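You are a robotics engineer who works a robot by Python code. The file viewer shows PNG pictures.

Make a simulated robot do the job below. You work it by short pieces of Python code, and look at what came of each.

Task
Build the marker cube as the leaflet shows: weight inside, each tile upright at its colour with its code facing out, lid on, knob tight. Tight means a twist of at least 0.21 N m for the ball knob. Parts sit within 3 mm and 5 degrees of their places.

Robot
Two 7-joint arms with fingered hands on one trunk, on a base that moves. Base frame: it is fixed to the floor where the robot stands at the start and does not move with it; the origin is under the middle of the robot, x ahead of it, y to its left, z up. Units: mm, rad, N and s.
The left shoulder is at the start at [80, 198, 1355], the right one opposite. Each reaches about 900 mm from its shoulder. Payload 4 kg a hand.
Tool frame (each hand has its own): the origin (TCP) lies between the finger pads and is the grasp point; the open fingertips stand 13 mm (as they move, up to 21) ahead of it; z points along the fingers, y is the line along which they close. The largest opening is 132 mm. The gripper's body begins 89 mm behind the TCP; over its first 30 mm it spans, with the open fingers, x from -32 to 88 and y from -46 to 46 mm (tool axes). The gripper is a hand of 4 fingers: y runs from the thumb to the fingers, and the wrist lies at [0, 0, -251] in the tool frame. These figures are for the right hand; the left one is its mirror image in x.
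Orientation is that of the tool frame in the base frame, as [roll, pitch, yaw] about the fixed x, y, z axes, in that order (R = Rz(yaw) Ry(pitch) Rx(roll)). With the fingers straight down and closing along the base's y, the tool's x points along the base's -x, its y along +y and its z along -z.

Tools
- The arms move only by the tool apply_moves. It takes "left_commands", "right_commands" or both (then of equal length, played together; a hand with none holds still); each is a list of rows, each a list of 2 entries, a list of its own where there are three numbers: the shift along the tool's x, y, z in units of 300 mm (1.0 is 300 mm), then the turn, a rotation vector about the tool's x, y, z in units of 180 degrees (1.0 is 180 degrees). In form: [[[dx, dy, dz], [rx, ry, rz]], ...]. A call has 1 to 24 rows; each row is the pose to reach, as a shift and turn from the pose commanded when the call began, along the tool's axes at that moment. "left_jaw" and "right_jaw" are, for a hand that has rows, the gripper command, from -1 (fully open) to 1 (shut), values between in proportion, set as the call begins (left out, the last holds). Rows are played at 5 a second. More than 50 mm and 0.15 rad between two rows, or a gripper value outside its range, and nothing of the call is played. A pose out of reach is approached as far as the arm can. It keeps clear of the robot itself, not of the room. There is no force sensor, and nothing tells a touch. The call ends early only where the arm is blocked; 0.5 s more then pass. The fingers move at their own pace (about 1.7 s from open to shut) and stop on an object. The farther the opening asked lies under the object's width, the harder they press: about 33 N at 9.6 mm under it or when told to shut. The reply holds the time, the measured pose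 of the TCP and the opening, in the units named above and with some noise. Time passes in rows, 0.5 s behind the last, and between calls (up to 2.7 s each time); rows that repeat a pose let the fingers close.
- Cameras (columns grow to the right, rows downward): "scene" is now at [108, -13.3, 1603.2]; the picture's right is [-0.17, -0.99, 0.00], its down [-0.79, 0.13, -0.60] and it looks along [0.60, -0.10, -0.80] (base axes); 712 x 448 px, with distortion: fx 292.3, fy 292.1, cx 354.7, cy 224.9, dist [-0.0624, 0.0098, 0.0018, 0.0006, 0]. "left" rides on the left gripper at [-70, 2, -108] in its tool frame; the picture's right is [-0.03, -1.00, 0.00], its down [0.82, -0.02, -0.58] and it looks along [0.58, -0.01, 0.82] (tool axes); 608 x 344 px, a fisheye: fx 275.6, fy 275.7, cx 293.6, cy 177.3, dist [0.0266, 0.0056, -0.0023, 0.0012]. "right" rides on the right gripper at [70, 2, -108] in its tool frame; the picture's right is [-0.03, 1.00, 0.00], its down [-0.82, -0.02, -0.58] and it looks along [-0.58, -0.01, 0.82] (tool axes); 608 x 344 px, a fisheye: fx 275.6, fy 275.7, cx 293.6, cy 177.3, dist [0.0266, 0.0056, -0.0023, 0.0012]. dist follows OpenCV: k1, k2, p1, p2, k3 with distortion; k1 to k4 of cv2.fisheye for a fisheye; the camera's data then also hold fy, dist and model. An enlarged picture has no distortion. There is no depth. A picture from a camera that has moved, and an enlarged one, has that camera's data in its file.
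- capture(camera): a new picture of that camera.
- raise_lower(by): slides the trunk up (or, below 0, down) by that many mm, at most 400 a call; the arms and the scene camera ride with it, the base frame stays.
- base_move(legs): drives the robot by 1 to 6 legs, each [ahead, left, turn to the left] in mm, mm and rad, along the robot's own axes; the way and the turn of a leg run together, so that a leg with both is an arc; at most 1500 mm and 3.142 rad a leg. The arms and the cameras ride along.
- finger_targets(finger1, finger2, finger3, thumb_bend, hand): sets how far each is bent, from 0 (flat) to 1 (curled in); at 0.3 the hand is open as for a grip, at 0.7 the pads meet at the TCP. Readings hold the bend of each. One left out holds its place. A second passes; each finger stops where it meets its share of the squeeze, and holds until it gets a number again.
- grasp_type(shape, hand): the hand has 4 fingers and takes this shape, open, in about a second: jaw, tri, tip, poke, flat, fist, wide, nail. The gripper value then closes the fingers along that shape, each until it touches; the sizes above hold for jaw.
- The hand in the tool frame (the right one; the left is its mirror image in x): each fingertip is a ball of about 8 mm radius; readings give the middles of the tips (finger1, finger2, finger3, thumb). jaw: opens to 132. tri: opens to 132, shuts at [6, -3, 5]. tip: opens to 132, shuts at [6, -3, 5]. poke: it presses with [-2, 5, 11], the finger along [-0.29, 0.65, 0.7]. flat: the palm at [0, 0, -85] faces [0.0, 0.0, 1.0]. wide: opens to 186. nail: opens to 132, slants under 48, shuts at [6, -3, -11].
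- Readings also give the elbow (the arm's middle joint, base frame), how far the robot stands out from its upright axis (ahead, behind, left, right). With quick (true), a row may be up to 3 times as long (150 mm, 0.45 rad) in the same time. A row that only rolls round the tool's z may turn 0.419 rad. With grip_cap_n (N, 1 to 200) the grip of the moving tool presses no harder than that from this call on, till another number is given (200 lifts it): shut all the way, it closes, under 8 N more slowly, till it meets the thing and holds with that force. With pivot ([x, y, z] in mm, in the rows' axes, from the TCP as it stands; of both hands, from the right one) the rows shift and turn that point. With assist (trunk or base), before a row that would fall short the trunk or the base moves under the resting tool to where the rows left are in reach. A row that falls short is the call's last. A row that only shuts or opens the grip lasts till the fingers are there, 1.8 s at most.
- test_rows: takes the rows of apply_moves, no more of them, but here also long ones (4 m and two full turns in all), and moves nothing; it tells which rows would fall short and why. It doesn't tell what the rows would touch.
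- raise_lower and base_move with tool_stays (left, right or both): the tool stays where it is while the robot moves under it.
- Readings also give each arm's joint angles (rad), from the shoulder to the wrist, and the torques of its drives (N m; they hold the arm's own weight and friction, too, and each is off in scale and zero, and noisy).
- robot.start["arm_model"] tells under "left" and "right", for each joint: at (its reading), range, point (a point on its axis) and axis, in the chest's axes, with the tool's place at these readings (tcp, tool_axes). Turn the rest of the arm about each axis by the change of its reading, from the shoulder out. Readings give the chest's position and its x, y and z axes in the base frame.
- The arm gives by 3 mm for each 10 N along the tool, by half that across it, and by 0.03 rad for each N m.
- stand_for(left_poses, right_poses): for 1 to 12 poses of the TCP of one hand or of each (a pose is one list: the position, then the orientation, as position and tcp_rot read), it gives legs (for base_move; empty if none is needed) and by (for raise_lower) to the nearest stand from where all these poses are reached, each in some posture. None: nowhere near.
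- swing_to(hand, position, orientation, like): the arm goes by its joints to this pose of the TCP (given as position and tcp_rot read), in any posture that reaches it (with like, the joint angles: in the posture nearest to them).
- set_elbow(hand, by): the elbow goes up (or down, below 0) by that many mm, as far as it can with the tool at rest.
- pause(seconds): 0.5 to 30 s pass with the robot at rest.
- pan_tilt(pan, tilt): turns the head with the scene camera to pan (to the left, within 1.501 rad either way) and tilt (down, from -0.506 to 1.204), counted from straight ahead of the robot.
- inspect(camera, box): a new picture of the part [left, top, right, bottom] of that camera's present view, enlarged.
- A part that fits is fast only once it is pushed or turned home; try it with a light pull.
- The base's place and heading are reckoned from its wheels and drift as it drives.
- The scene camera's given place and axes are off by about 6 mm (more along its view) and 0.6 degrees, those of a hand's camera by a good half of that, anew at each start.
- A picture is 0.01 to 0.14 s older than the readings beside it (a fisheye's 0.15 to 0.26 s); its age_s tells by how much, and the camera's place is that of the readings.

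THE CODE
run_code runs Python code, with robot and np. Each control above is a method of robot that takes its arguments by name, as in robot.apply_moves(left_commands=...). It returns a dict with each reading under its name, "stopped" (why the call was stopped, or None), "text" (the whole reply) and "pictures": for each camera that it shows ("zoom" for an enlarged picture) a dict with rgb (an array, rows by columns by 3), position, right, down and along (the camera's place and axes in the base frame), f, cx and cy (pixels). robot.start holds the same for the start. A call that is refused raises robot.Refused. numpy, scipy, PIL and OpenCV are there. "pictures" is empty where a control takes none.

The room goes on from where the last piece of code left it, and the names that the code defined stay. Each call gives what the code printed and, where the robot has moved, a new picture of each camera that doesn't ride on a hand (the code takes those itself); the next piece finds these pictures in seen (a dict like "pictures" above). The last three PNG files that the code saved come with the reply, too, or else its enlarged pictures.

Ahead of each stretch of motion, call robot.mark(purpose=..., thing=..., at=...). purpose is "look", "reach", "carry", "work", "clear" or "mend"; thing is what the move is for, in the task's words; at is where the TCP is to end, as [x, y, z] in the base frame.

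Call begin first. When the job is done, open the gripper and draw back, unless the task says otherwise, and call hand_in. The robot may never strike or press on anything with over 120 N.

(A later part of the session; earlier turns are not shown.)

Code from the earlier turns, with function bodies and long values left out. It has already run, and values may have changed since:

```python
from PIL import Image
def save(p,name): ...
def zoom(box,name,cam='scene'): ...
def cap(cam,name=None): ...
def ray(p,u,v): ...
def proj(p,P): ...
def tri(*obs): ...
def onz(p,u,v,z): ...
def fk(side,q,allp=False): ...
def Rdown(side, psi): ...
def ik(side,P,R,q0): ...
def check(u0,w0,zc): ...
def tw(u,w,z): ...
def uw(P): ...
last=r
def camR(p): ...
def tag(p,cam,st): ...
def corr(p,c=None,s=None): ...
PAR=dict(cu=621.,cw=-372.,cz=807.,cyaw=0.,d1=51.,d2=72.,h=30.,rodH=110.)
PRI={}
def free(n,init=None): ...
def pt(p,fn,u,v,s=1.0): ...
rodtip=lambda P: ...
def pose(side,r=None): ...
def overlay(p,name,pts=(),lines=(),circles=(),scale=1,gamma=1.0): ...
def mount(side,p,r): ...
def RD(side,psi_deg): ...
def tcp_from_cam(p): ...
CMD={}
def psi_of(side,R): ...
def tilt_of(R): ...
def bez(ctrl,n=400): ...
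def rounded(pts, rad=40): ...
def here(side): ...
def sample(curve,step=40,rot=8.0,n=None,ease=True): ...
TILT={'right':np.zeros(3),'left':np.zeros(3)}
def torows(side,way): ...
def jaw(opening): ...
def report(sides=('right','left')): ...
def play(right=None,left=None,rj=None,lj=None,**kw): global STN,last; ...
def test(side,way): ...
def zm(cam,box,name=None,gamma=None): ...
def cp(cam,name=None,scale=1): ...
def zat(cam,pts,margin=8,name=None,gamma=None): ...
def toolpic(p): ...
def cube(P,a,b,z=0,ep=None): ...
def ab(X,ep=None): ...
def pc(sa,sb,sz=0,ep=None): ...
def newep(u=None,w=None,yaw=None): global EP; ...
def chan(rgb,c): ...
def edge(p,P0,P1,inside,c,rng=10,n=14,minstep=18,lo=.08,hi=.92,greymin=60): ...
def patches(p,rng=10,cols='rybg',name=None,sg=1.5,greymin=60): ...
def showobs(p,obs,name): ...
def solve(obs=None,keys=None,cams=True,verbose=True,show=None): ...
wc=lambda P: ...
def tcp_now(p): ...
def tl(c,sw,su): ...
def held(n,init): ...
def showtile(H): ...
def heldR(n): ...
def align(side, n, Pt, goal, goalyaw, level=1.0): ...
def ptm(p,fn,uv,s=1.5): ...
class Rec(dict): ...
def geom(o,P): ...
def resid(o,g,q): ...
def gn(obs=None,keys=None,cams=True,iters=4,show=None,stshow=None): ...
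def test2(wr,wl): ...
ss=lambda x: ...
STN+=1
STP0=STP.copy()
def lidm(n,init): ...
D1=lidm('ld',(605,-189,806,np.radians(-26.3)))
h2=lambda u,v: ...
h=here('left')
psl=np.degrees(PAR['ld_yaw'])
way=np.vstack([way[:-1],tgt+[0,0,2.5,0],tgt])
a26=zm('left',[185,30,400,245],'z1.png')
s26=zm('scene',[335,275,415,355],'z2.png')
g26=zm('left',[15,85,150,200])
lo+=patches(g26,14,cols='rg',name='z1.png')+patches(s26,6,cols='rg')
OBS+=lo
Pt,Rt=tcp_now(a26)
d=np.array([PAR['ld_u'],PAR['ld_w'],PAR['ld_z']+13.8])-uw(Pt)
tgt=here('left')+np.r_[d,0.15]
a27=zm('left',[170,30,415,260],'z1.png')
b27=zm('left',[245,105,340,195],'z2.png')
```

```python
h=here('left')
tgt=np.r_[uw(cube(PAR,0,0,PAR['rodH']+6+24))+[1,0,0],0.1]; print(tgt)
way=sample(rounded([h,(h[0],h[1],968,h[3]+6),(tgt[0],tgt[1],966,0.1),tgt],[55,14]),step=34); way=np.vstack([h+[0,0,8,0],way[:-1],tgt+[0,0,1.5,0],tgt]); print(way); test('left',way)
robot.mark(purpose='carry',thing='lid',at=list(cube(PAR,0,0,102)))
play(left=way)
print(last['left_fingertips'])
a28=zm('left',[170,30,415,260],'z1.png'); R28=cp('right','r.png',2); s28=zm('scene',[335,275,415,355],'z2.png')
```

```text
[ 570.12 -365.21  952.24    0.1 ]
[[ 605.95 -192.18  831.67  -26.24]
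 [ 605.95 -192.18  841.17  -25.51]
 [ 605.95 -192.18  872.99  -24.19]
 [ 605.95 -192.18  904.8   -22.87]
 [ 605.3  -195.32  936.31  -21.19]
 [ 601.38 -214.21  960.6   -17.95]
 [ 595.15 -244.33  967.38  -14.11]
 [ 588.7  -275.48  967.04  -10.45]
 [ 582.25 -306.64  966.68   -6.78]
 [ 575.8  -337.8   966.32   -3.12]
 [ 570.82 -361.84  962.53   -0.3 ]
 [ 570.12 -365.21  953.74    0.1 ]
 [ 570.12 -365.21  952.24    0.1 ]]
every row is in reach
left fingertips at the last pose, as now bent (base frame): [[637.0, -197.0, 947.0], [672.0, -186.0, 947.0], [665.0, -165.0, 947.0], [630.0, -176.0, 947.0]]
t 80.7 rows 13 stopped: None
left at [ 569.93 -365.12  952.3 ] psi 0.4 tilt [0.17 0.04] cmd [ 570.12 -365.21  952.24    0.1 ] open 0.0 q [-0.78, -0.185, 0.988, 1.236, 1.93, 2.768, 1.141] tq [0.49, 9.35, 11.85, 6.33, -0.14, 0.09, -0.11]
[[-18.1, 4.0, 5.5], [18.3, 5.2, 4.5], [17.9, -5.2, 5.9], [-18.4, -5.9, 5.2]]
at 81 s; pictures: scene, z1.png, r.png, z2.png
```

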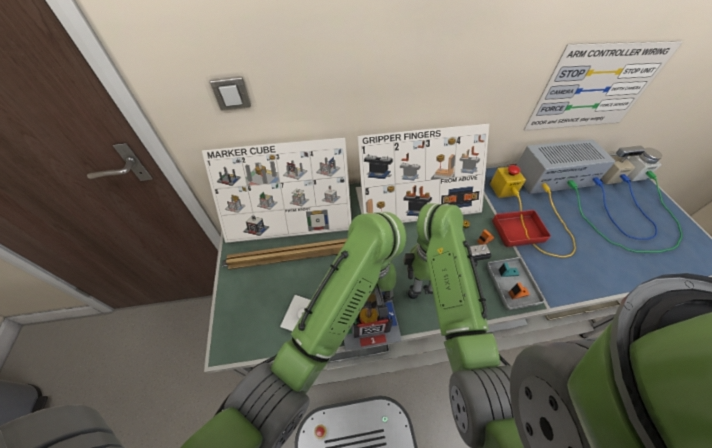

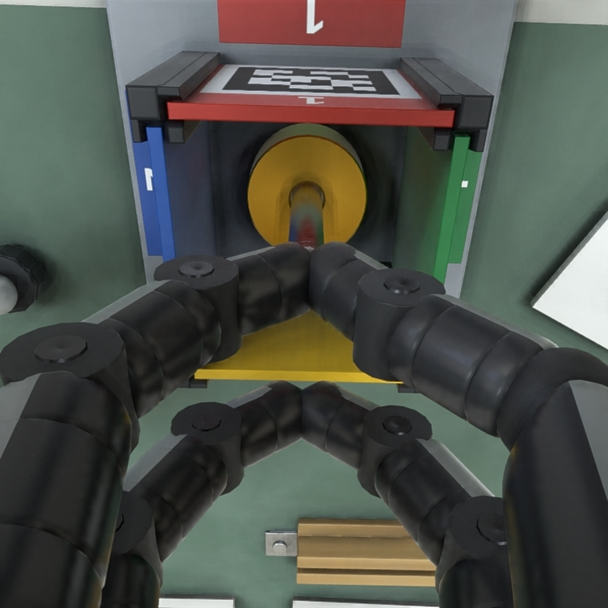

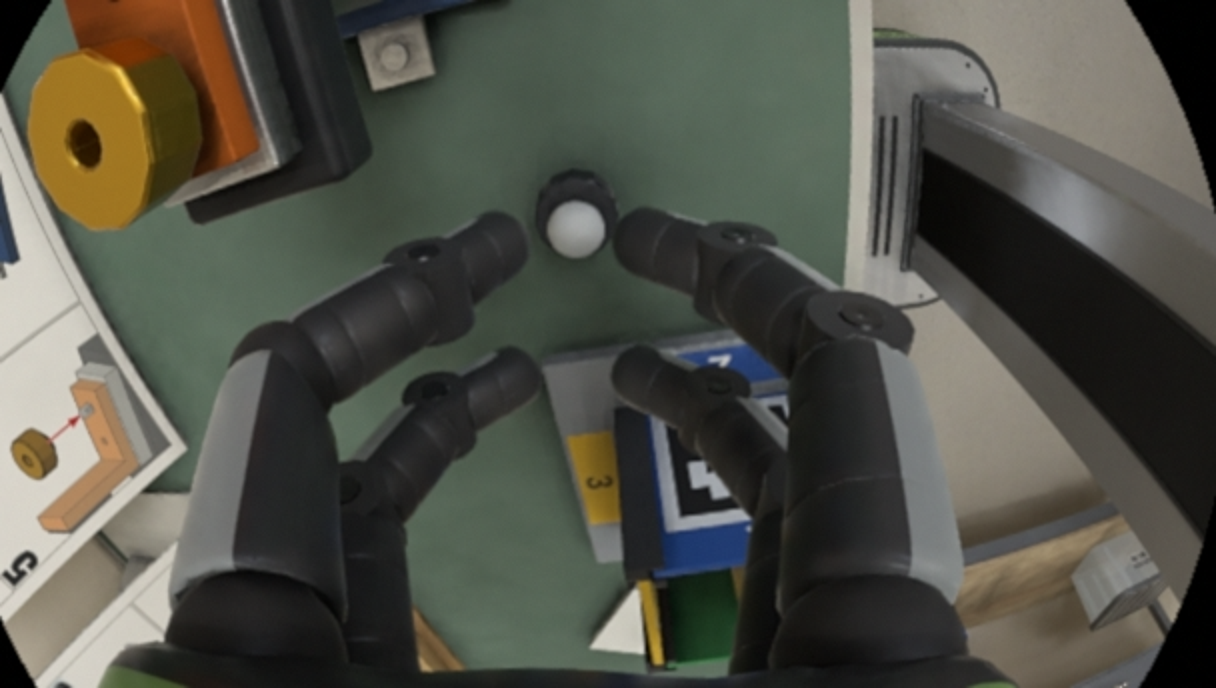

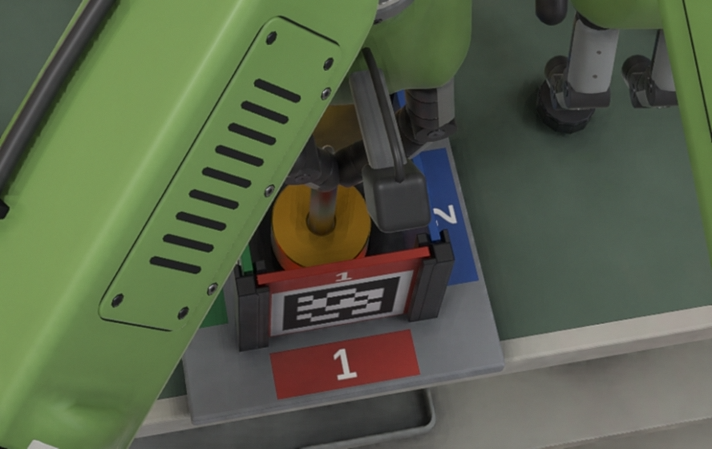

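```python
L28=cp('left','l.png',2)
d28=zm('left',[385,40,530,190],'z1.png')
overlay(d28,'z1.png',pts=[D1(a,b)(PAR) for a in (1,-1) for b in (1,-1)]+[D1(0,0,'b')(PAR)])
```

```text
at 81 s; pictures: l.png, z1.png
```

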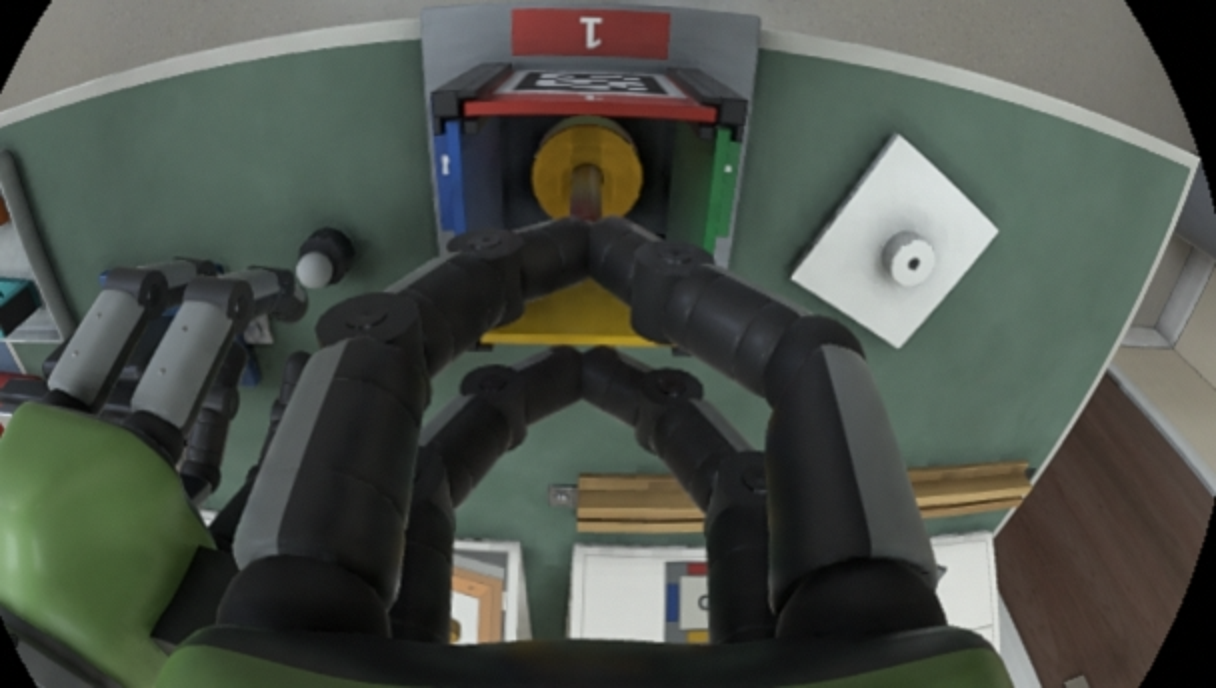

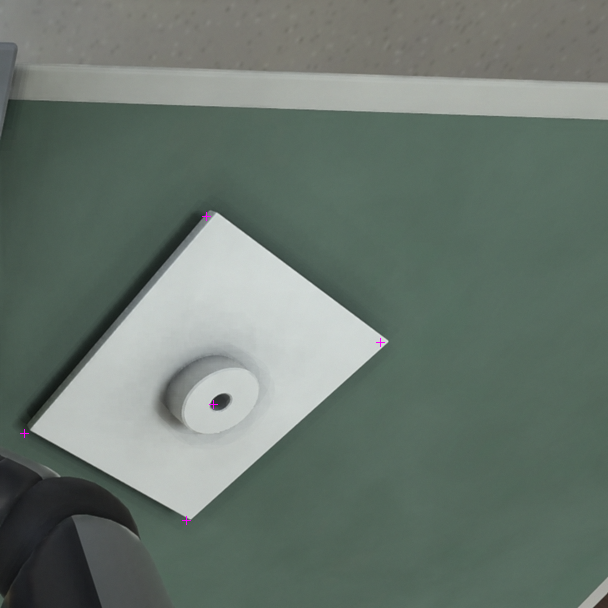

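```python
tb=toolpic(b27); tips=[np.array(t) for t in [[-18.3,10.4,4.8],[17.7,11.3,5.0],[17.8,-11.5,4.3],[-19.4,-10.9,5.0]]]
overlay(tb,'z1.png',circles=[(t,8) for t in tips],gamma=.6)
overlay(toolpic(a26),'z2.png',circles=[(np.array([x,y,5.]),8) for x in (18,-18) for y in (17.85,-17.85)],gamma=.6)
D2=lidm('l2',(605,-189,810,np.radians(-26.3))); PRI['l2_lean']=(0,1); PRI['l2_roll']=(0,1); PRI['l2_z']=(PAR['ld_z'],.1)
lo=[ptm(a27,D2(-1,-1),(75,117),1.5),ptm(a27,D2(-1,1),(551,128),1.5),ptm(b27,D2(0,0,'b'),(313,392),2),('circ',b27,lambda P:(D2(0,0,'b')(P),P['bR']),np.array([(137,385),(495,385),(315,530),(318,227.)]),2),('ln',a27,(D2(1,-1),D2(1,1)),np.array([(240,471),(370,472.)]),1.5)]
STP=np.array([.01,.01,3,1,1,.01]); gn(lo,D2.keys,cams=False); STP=STP0
Pt,Rt=tcp_now(a27); print('tcp over plate',uw(Pt)-uw(D2(0,0)(PAR)))
D3=lidm('l3',(605,-189,PAR['ld_z'],np.radians(-26.3)))
lo=[ptm(d28,D3(-1,-1),(217,212),1.5),ptm(d28,D3(-1,1),(389,342),1.5),ptm(d28,D3(1,1),(191,519),1.5),ptm(d28,D3(1,-1),(30,431),1.5),ptm(d28,D3(0,0,'b'),(220,402),1.5)]
p28=zm('left',[205,0,385,120]); lo+=patches(p28,12,cols='r')+[ptm(a28,pc('-po','-po','postH'),(126,85),1.5),ptm(a28,pc('-po','po','postH'),(495,96),1.5)]
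gn(lo,['l3_u','l3_w','l3_yaw'],cams=False)
```

```text
l2_u=604.72(0.21), l2_w=-190.31(0.19), l2_z=810.47(0.10), l2_yaw=-0.4583(0.0051), l2_lean=0.04(0.35), l2_roll=0.06(0.56)
('left', 33) rms 0.75 max 1.59 [ 0.    0.   -0.92 -0.02 -0.06  0.  ]
tcp over plate [ 0.16 -1.33 15.65]
l3_u=603.80(0.37), l3_w=-189.34(0.46), l3_yaw=-0.4698(0.0045)
('left', 34) rms 0.24 max 0.70 [ 0.2  -0.77  0.08 -0.58 -0.18 -0.39]
at 81 s; pictures: z1.png, z2.png
```

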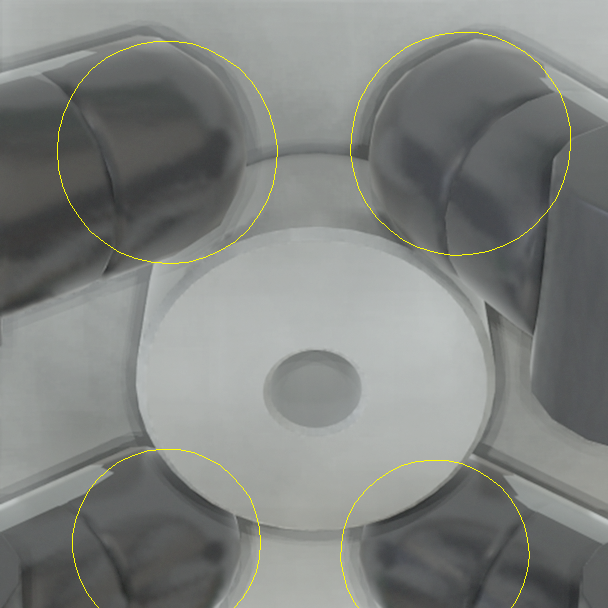

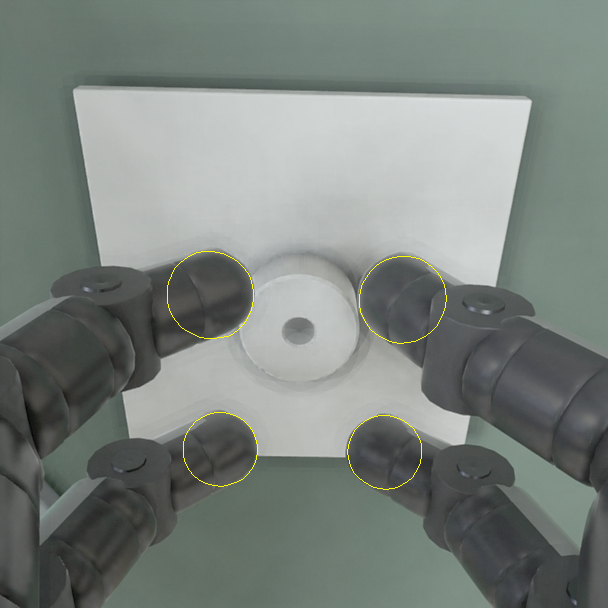

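```python
h=here('left'); psl=np.degrees(PAR['l3_yaw'])+.2
tgt=np.array([604.9,-190.4,825.2,psl])
way=sample(rounded([h,(tgt[0],tgt[1],945,psl+2),tgt+[0,0,12,0]],[60]),step=36); way=np.vstack([way,tgt+[0,0,3,0],tgt]); print(way)
robot.mark(purpose='mend',thing='lid',at=list(tw(*tgt[:3])))
play(left=way,lj=jaw(27),grip_cap_n=200)
print(last['left_fingertips'])
a29=zm('left',[170,30,415,260],'z1.png')
```

```text
[[ 573.81 -346.68  951.47   -2.53]
 [ 580.51 -313.    950.08   -7.31]
 [ 587.21 -279.33  948.68  -12.09]
 [ 593.91 -245.65  947.23  -16.87]
 [ 600.28 -213.63  937.68  -21.57]
 [ 604.21 -193.87  910.75  -24.86]
 [ 604.9  -190.4   876.72  -25.99]
 [ 604.9  -190.4   849.23  -26.5 ]
 [ 604.9  -190.4   837.2   -26.72]
 [ 604.9  -190.4   828.2   -26.72]
 [ 604.9  -190.4   825.2   -26.72]]
t 83.1 rows 11 stopped: None
left at [ 603.63 -190.3   826.5 ] psi -26.6 tilt [ 0.14 -0.11] cmd [ 604.9  -190.4   825.2   -26.72] open 27.1 q [-0.325, -0.389, 0.777, 1.354, 2.391, 2.159, 0.674] tq [0.88, 5.25, 9.39, 6.26, -0.17, -0.18, -0.1]
[[-18.2, 22.9, 4.5], [18.2, 22.0, 4.6], [18.6, -21.8, 4.6], [-19.3, -21.4, 4.6]]
at 83 s; pictures: scene, z1.png
```

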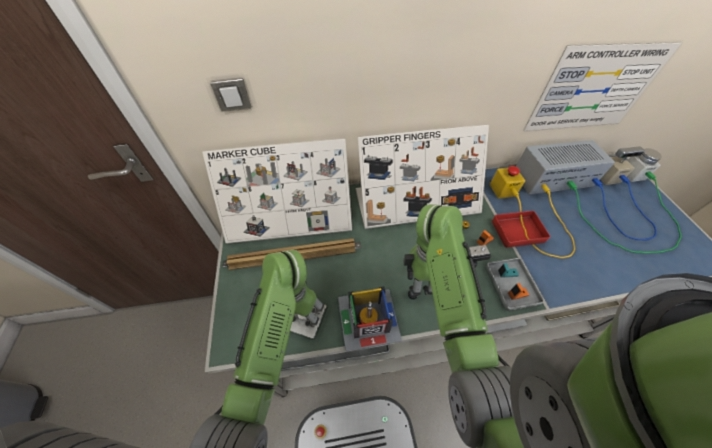

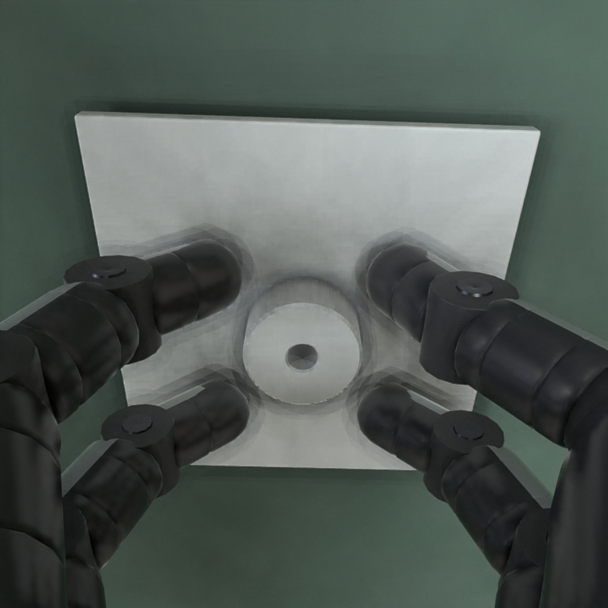

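```python
robot.mark(purpose='mend',thing='lid',at=list(CMD['left'][0]))
play(left=[here('left')]*4,lj=1.0)
print(last['left_fingertips'])
a30=zm('left',[170,30,415,260],'z1.png'); b30=zm('left',[245,105,340,195],'z2.png',.7)
```

```text
t 85.2 rows 4 stopped: None
left at [ 603.96 -189.57  824.8 ] psi -26.6 tilt [ 0.24 -0.16] cmd [ 604.9  -190.4   825.2   -26.72] open 0.1 q [-0.325, -0.391, 0.775, 1.356, 2.395, 2.155, 0.675] tq [0.39, 6.58, 10.24, 6.57, -0.06, -0.09, -0.06]
[[-19.0, 5.4, 3.5], [18.4, 2.1, 1.4], [17.9, -3.3, 3.6], [-19.6, -1.4, 3.2]]
at 85 s; pictures: scene, z1.png, z2.png
```

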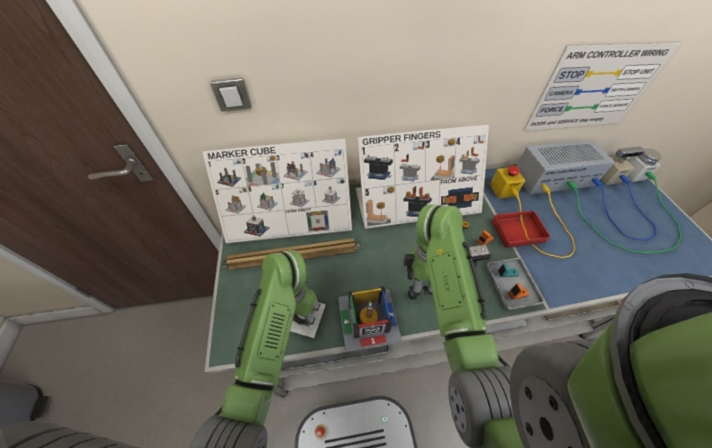

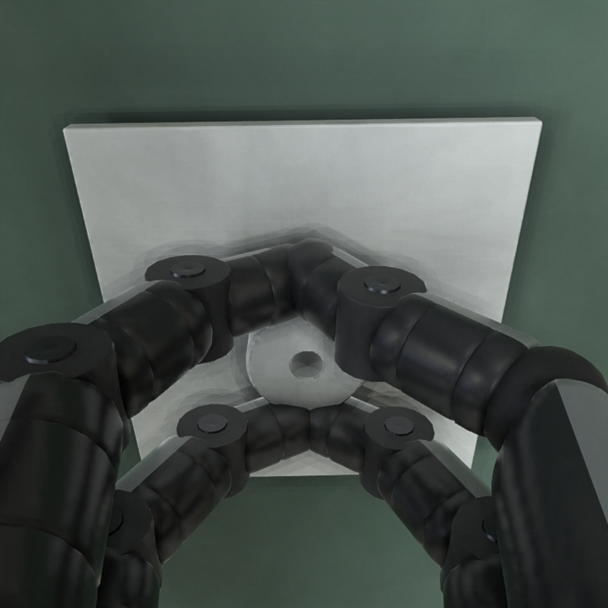

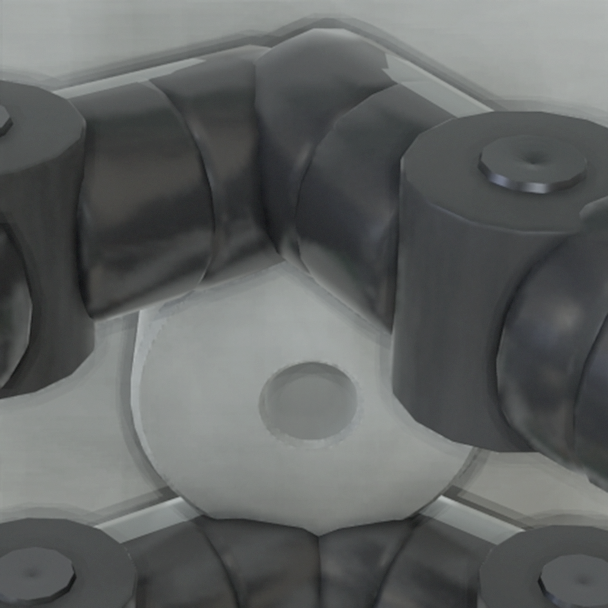

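```python
h=here('left')
robot.mark(purpose='carry',thing='lid',at=list(cube(PAR,0,0,102)))
play(left=[h+[0,0,d,0] for d in (1.5,4,7,8.5)])
print(last['left_fingertips'])
a31=zm('left',[170,30,415,260],'z1.png'); b31=zm('left',[245,105,340,195],'z2.png',.7)
```

```text
t 86.3 rows 4 stopped: None
left at [ 604.72 -189.49  834.4 ] psi -26.7 tilt [ 0.24 -0.16] cmd [ 604.9  -190.4   833.7   -26.72] open 0.1 q [-0.325, -0.398, 0.798, 1.363, 2.374, 2.189, 0.656] tq [0.13, 6.23, 10.37, 6.29, -0.2, 0.05, -0.06]
[[-19.0, 5.4, 3.5], [18.4, 2.1, 1.4], [17.9, -3.3, 3.6], [-19.6, -1.4, 3.2]]
at 86 s; pictures: scene, z1.png, z2.png
```

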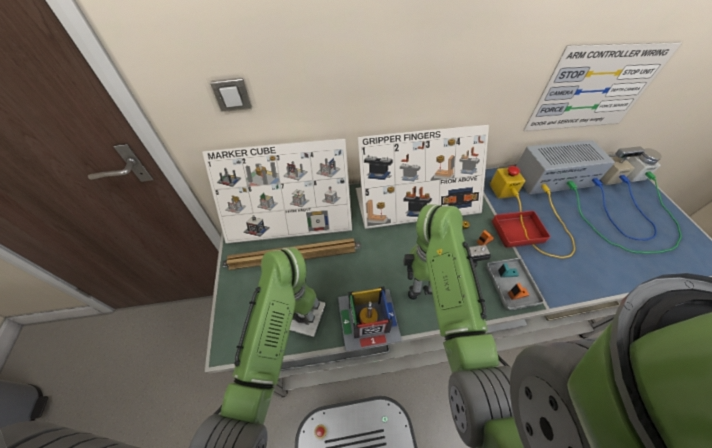

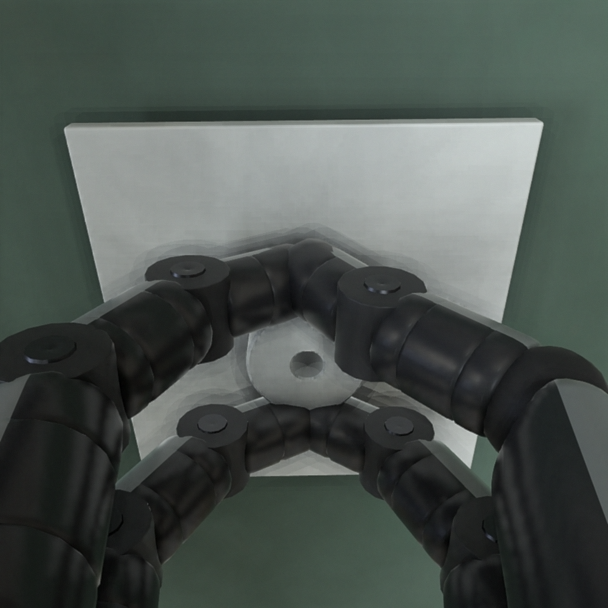

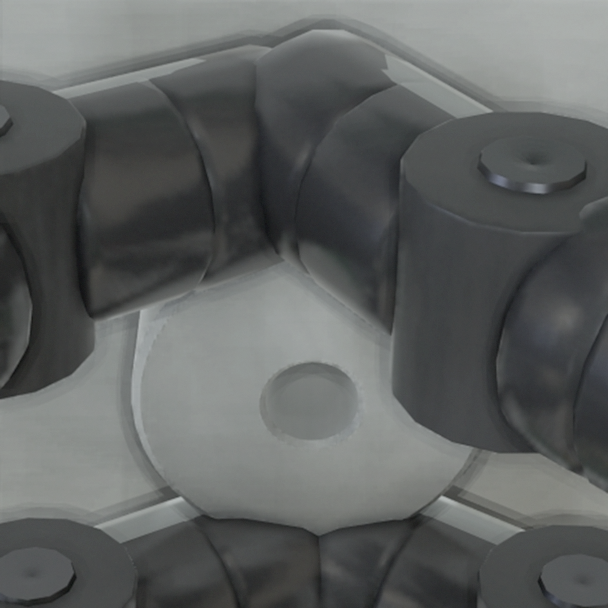

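```python
def ledge(p,f0,f1,inside,lo=.05,hi=.95,rng=8,n=14):
    e=edge(p,f0(PAR),f1(PAR),inside,'l',rng,n=n,lo=lo,hi=hi,minstep=35,greymin=45)
    return [('ln',p,(f0,f1),e,1.)] if len(e) else []
def fitlid(n,a,b,init,c1,c2,hole,name=None):
    D=lidm(n,init); PRI[n+'_lean']=(0,1.5); PRI[n+'_roll']=(0,1.5)
    lo=[ptm(a,D(-1,-1),c1,1.2),ptm(a,D(-1,1),c2,1.2),ptm(b,D(0,0,'b'),hole,1.5)]
    gn(lo,D.keys,cams=False,stshow=[]); mid=D(0,0)(PAR)
    lo+=ledge(a,D(-1,1),D(1,1),mid,.03,.45)+ledge(a,D(-1,-1),D(1,-1),mid,.03,.45)+ledge(a,D(1,-1),D(1,1),mid,.38,.62,n=10)
    if name: showobs(a,[o for o in lo if o[1] is a],name)
    return D,lo
D4,lo=fitlid('l4',a31,b31,(604,-189,819,np.radians(-24)),(64,128),(544,122),(309,401),'z1.png')
STP=np.full(6,.01); gn(lo,D4.keys,cams=False); STP=STP0
Pt,Rt=tcp_now(a31); print('lid - tcp',uw(D4(0,0)(PAR))-uw(Pt),'yaw',np.degrees(PAR['l4_yaw']),'psi',psi_of('left',Rt),tilt_of(Rt))
```

```text
l4_u=604.46(0.83), l4_w=-189.97(0.83), l4_z=819.86(0.96), l4_yaw=-0.4307(0.0046), l4_lean=-0.06(0.86), l4_roll=-0.17(0.56)
l4_u=604.35(0.11), l4_w=-190.07(0.08), l4_z=820.04(0.10), l4_yaw=-0.4341(0.0029), l4_lean=-0.15(0.13), l4_roll=-0.81(0.28)
('left', 37) rms 0.21 max 1.02 [-0.  0.  0.  0.  0.  0.]
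lid - tcp [ -0.31   0.67 -14.01] yaw -24.869663720586303 psi -26.79515883891294 [ 0.16 -0.33]
at 86 s; pictures: z1.png
```

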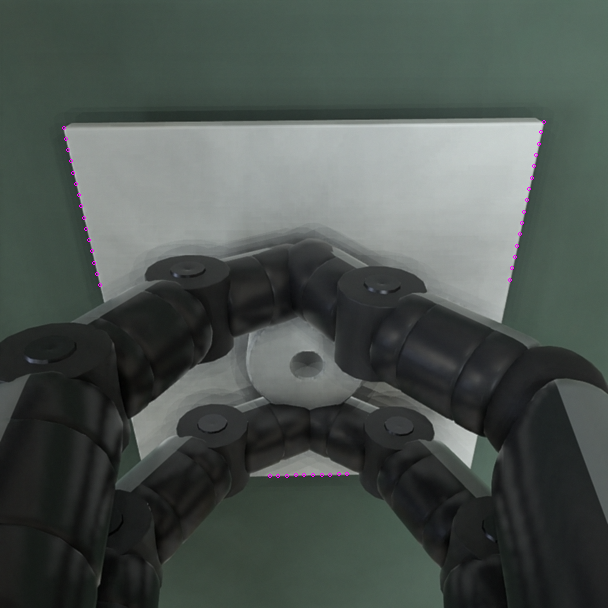

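```python
h=here('left')
tgt=np.r_[uw(cube(PAR,0,0,PAR['rodH']+6+24))+[.6,-.6,0],-1.9]; print(tgt)
way=sample(rounded([h,(h[0],h[1],968,h[3]+6),(tgt[0],tgt[1],964,tgt[3]),tgt],[55,14]),step=28); way=np.vstack([way[:-1],tgt+[0,0,1.5,0],tgt]); print(way)
robot.mark(purpose='carry',thing='lid',at=list(cube(PAR,0,0,102)))
play(left=way)
print(last['left_fingertips'])
a32=zm('left',[170,30,415,260],'z1.png'); b32=zm('left',[245,105,340,195]); p32=zm('left',[205,0,385,120],'z3.png'); s32=zm('scene',[345,285,410,355],'z2.png')
```

```text
[ 569.72 -365.81  952.24   -1.9 ]
[[ 604.9  -190.4   849.07  -26.03]
 [ 604.9  -190.4   877.02  -24.78]
 [ 604.9  -190.4   904.97  -23.53]
 [ 604.47 -192.56  932.74  -22.06]
 [ 601.68 -206.44  956.27  -19.51]
 [ 596.63 -231.66  966.2   -16.33]
 [ 591.14 -259.04  966.43  -13.35]
 [ 585.64 -286.43  965.81  -10.42]
 [ 580.15 -313.83  965.19   -7.48]
 [ 574.65 -341.22  964.56   -4.54]
 [ 570.4  -362.45  961.07   -2.26]
 [ 569.72 -365.81  953.74   -1.9 ]
 [ 569.72 -365.81  952.24   -1.9 ]]
t 89.3 rows 13 stopped: None
left at [ 568.28 -366.08  951.4 ] psi -1.7 tilt [-0.   -0.09] cmd [ 569.72 -365.81  952.24   -1.9 ] open 0.1 q [-0.78, -0.154, 0.904, 1.302, 1.888, 2.817, 1.061] tq [0.55, 9.57, 11.75, 6.5, 0.03, -0.06, -0.08]
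[[-19.0, 5.4, 3.5], [18.4, 2.1, 1.4], [17.9, -3.3, 3.6], [-19.6, -1.4, 3.2]]
at 89 s; pictures: scene, z1.png, z3.png, z2.png
```

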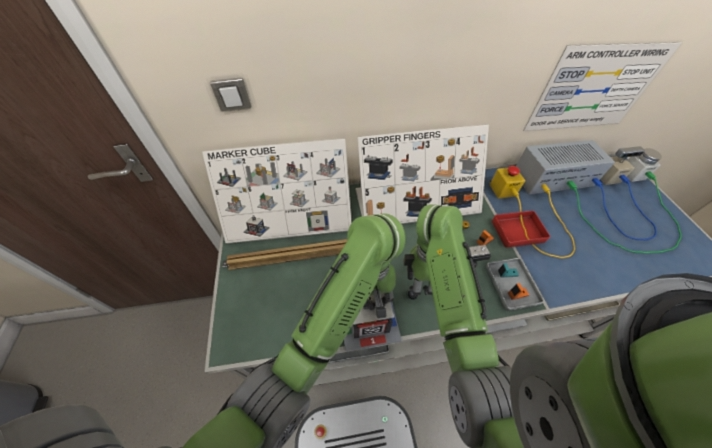

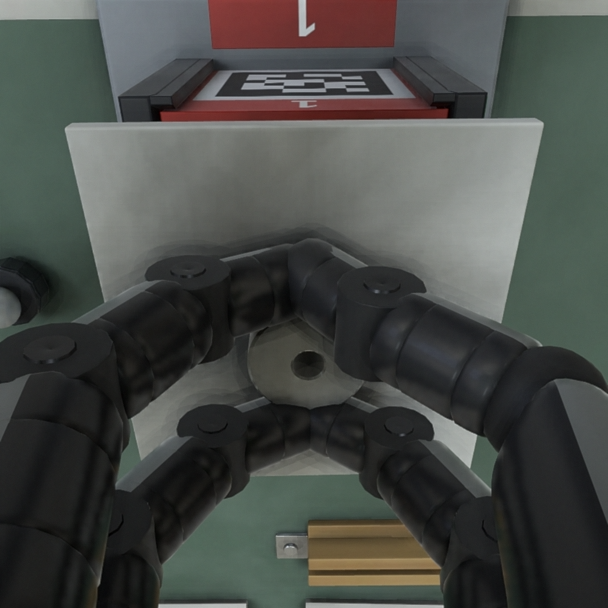

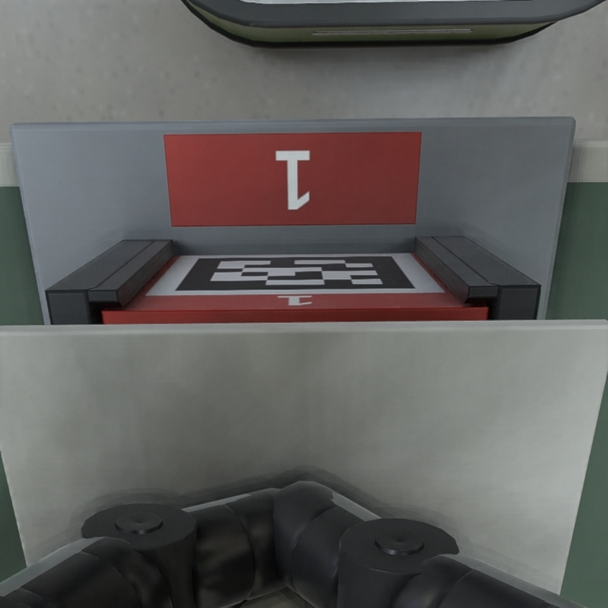

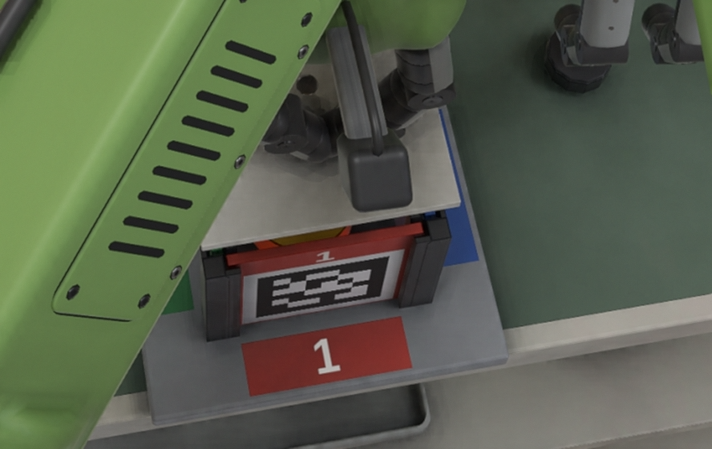

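```python
c32=zm('left',[192,25,262,85],'z1.png',.7); d32=zm('left',[325,25,395,85],'z2.png',.7); e32=zm('scene',[356,300,400,336],'z3.png',.7)
```

```text
at 89 s; pictures: z1.png, z2.png, z3.png
```

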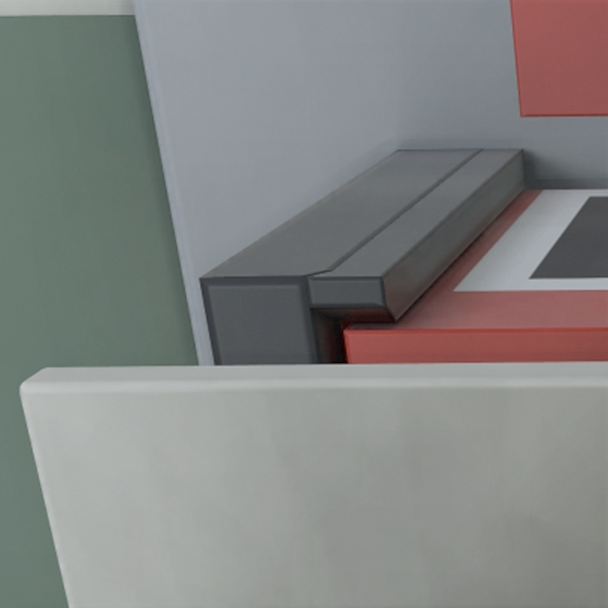

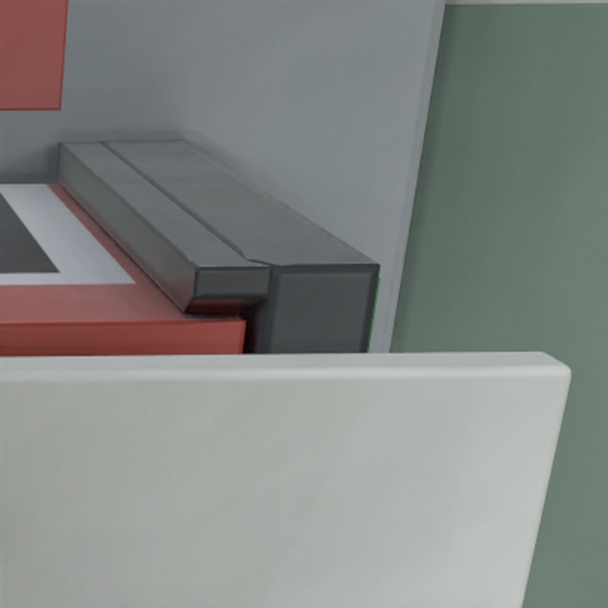

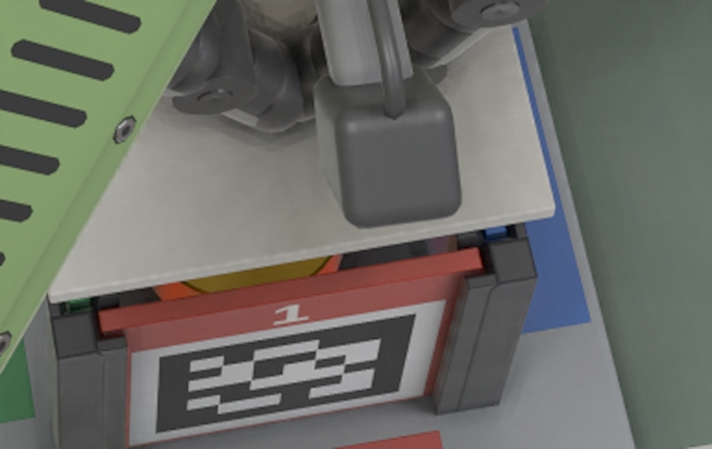

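```python
def lidfit(n,a,b,c,d,init,extra):
    D=lidm(n,init); PRI[n+'_lean']=(0,1.); PRI[n+'_roll']=(0,1.)
    lo=[ptm(c,D(-1,-1),extra['c1'],2),ptm(d,D(-1,1),extra['c2'],2),ptm(b,D(0,0,'b'),extra['hole'],1.5)]
    gn(lo,D.keys,cams=False,stshow=[]); mid=D(0,0)(PAR)
    lo+=ledge(a,D(-1,1),D(1,1),mid,.03,.45)+ledge(a,D(-1,-1),D(1,-1),mid,.03,.45)+ledge(a,D(1,-1),D(1,1),mid,.38,.62,n=10)
    return D,lo
Image.fromarray(b32['rgb']).save('z1.png')
D5,lo=lidfit('l5',a32,b32,c32,d32,(569,-365,938,0),dict(c1=(19,386),c2=(573,371),hole=(310,401)))
lo+=[ptm(p,pc(a,b,z),uv,2) for p,a,b,z,uv in ((c32,'-po','-po','postH',(200,277)),(c32,'-po','-pi','postH',(385,277)),(c32,'-po','-po',0,(398,150)),(c32,'-po','-pi',0,(523,149)),(d32,'-po','po','postH',(380,264)),(d32,'-po','pi','postH',(195,266)),(d32,'-po','po',0,(185,140)),(d32,'-po','pi',0,(59,142)),(e32,'-po','-po','postH',(537,276)),(e32,'-po','po','postH',(57,359)))]
lo+=patches(p32,12,cols='r')+patches(s32,6,cols='r')+[ptm(e32,D5(-1,-1),(555,207),2),ptm(e32,D5(-1,1),(48,293),2)]
gn(lo,D5.keys+['LS'],cams=False)
print('plate top',ab(D5(0,0)(PAR)),'boss',ab(D5(0,0,'b')(PAR)),'under',ab(D5(0,0,-10)(PAR)),'yaw',np.degrees(PAR['l5_yaw']-PAR['cyaw2']))
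Pt,Rt=tcp_now(a32); print('tcp',ab(Pt),psi_of('left',Rt),tilt_of(Rt))
```

```text
l5_u=568.16(0.82), l5_w=-364.37(0.82), l5_z=938.50(0.89), l5_yaw=0.0003(0.0027), l5_lean=0.54(0.54), l5_roll=-0.33(0.37)
l5_u=569.12(0.46), l5_w=-364.63(0.11), l5_z=936.96(0.80), l5_yaw=-0.0028(0.0020), l5_lean=0.23(0.14), l5_roll=-0.74(0.26), LS=48.22(0.29)
('left', 38) rms 0.42 max 2.50 [ 0.15 -0.34 -0.52  2.32 -0.51 -0.72]
('scene', 38) rms 0.19 max 0.73 [ 0.06  0.03  0.12 -0.08  0.13 -0.14]
plate top [ -0.     0.58 125.33] boss [  0.05   0.76 139.09] under [ -0.04   0.45 115.33] yaw -0.22809549410813518
tcp [ -0.5   -0.17 140.83] -1.9214410230094838 [ 0.05 -0.04]
at 89 s; pictures: z1.png
```

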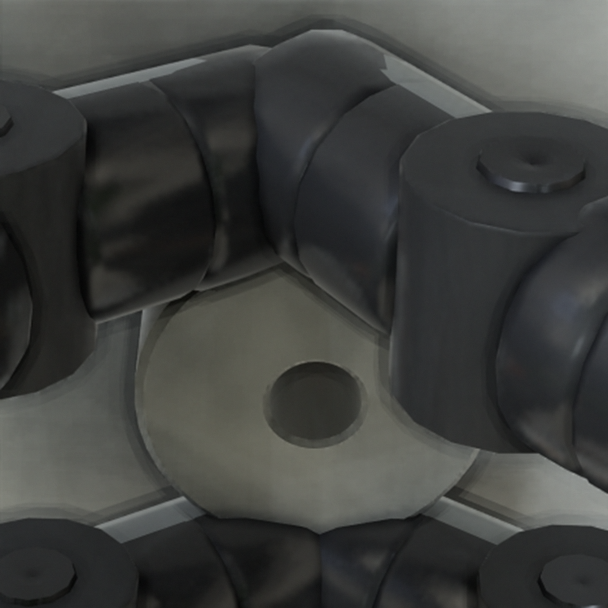

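```python
PAR['LS']=48.0; gn(lo,D5.keys,cams=False); PAR['l5_roll']*=.6
print(ab(D5(0,0)(PAR)))
Pt,Rt=tcp_now(a32)
tgt=align('left','l5',Pt,cube(PAR,0,0,110),PAR['cyaw2']); print(here('left'),tgt,np.degrees(TILT['left']))
robot.mark(purpose='carry',thing='lid',at=list(cube(PAR,0,0,103)))
play(left=[tgt+[0,0,d,0] for d in (13,9,5,2,0)])
print(last['left_fingertips'])
a33=zm('left',[170,30,415,260],'z1.png'); b33=zm('left',[245,105,340,195],'z2.png')
```

```text
l5_u=568.78(0.11), l5_w=-364.61(0.11), l5_z=937.52(0.28), l5_yaw=-0.0029(0.0020), l5_lean=0.22(0.14), l5_roll=-0.77(0.26)
('left', 38) rms 0.42 max 2.53 [ 0.14 -0.33 -0.52  2.28 -0.56 -0.73]
('scene', 38) rms 0.21 max 0.74 [ 0.13  0.01  0.06 -0.06  0.18 -0.15]
[ -0.34   0.59 125.89]
[ 569.72 -365.81  952.24   -1.9 ] [ 570.01 -366.52  936.34   -1.67] [ 0.47  0.2  -0.  ]
t 90.6 rows 5 stopped: None
left at [ 568.52 -365.63  935.5 ] psi -1.9 tilt [0.47 0.42] cmd [ 570.01 -366.52  936.34   -1.67] open 0.1 q [-0.789, -0.129, 0.82, 1.33, 1.96, 2.723, 1.15] tq [0.34, 9.71, 11.33, 6.54, -0.02, -0.08, -0.03]
[[-19.0, 5.4, 3.5], [18.4, 2.1, 1.4], [17.9, -3.3, 3.6], [-19.6, -1.4, 3.2]]
at 91 s; pictures: scene, z1.png, z2.png
```

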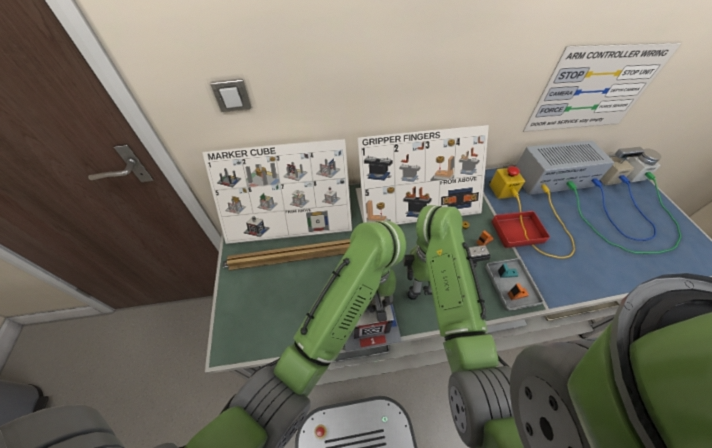

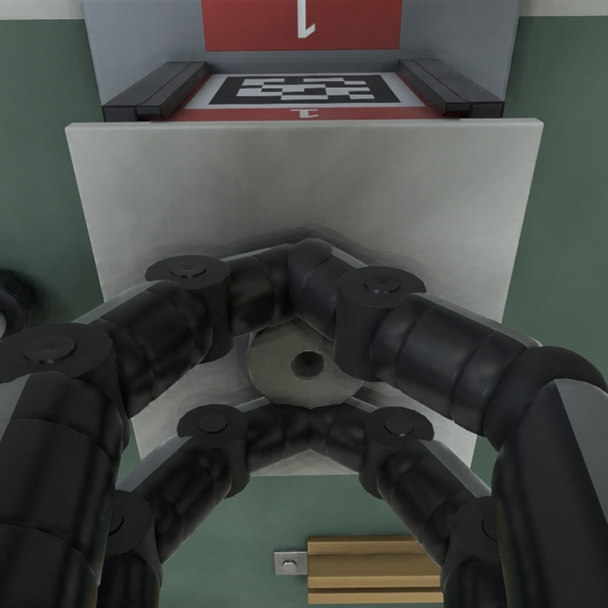

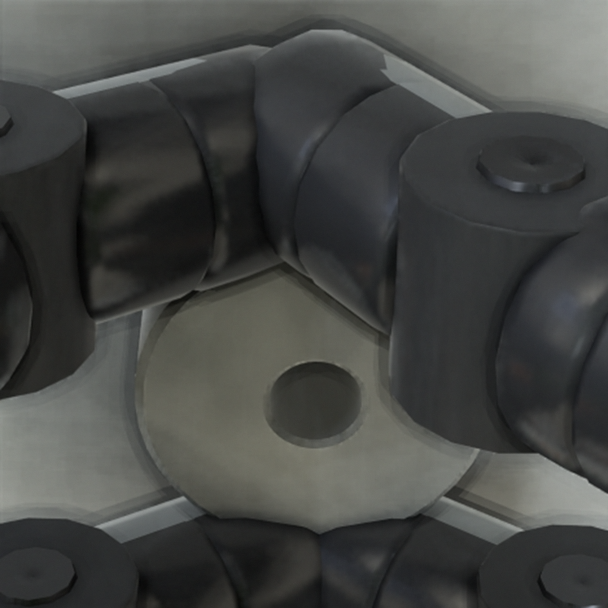

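```python
h=here('left')
robot.mark(purpose='carry',thing='lid',at=list(cube(PAR,0,0,103)))
play(left=[h+[0,0,-d,0] for d in (5,11,15.5,19,21.5,23)])
print(last['left_fingertips'])
a34=zm('left',[170,30,415,260],'z1.png'); b34=zm('left',[245,105,340,195],'z2.png'); e34=zm('right',[295,255,385,344],'z3.png',.7)
```

```text
t 92.0 rows 6 stopped: None
left at [ 570.52 -365.93  914.9 ] psi -1.8 tilt [0.47 0.42] cmd [ 570.01 -366.52  913.34   -1.67] open 0.1 q [-0.787, -0.089, 0.696, 1.379, 2.046, 2.625, 1.234] tq [0.19, 9.02, 9.96, 5.04, 0.1, 0.15, -0.13]
[[-18.1, 5.6, 3.0], [18.4, 2.1, 1.4], [17.9, -3.3, 3.6], [-19.6, -1.4, 3.2]]
at 92 s; pictures: scene, z1.png, z2.png, z3.png
```

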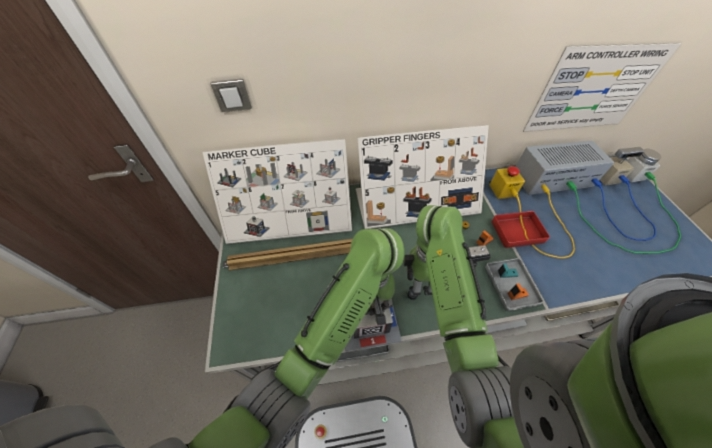

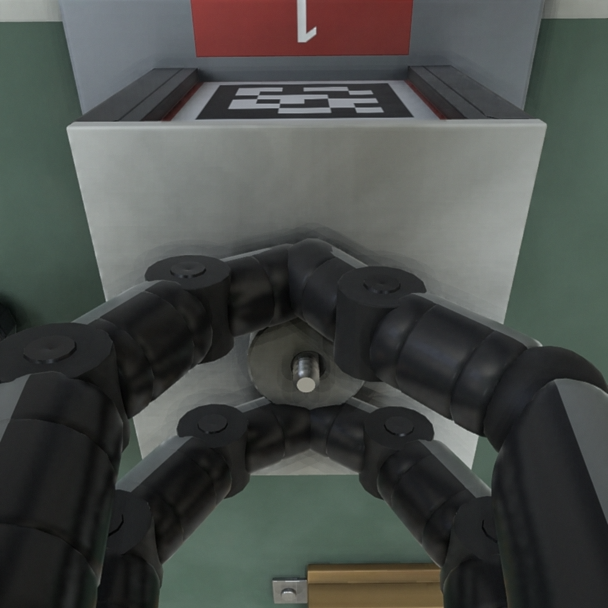

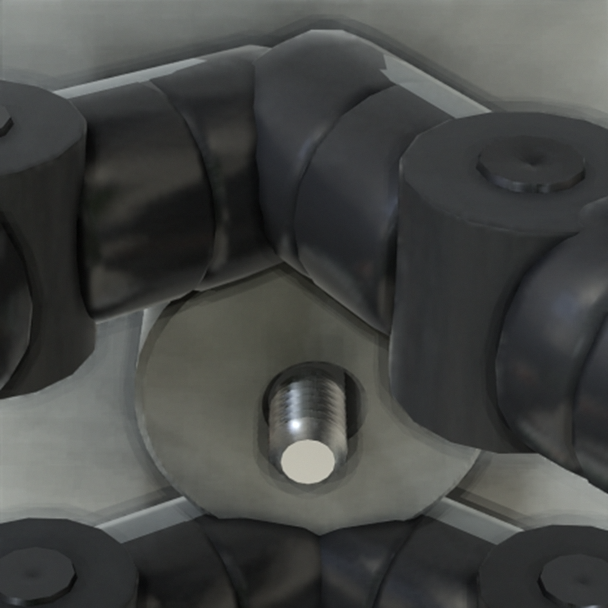

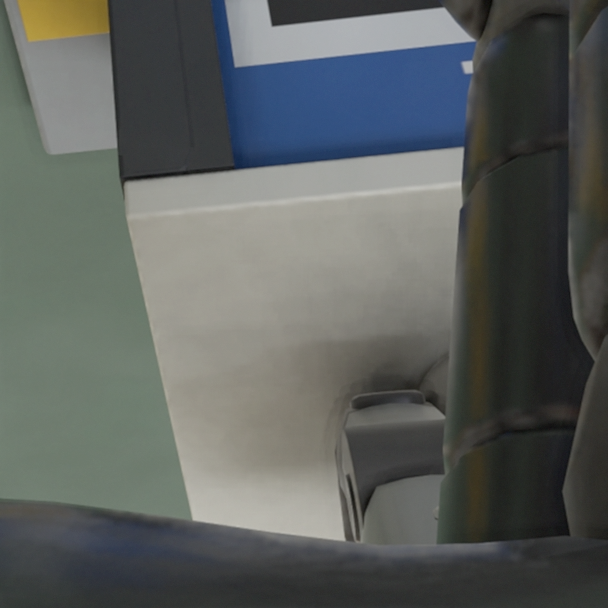

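```python
q=corr(toolpic(L28))
for uv in ((485,243),(673,258),(368,318),(487,381),(672,384)):
    o,d=ray(q,*h2(*uv)); x=-28.5 if uv[1]<350 else 7.5; print(uv,o+d*(x-o[0])/d[0])
k34=zm('right',[258,76,320,138],'z1.png',.5); ks=zm('scene',[400,280,428,304],'z2.png',.5); kl=zm('left',[70,130,160,215],'z3.png',.5)
p34=zm('right',[265,160,395,290])
```

```text
(485, 243) [-28.5   20.08 -13.57]
(673, 258) [-28.5  -15.53 -18.67]
(368, 318) [-28.5   34.3  -41.43]
(487, 381) [  7.5  22.8 -10.8]
(672, 384) [  7.5  -20.38 -10.59]
at 92 s; pictures: z1.png, z2.png, z3.png
```

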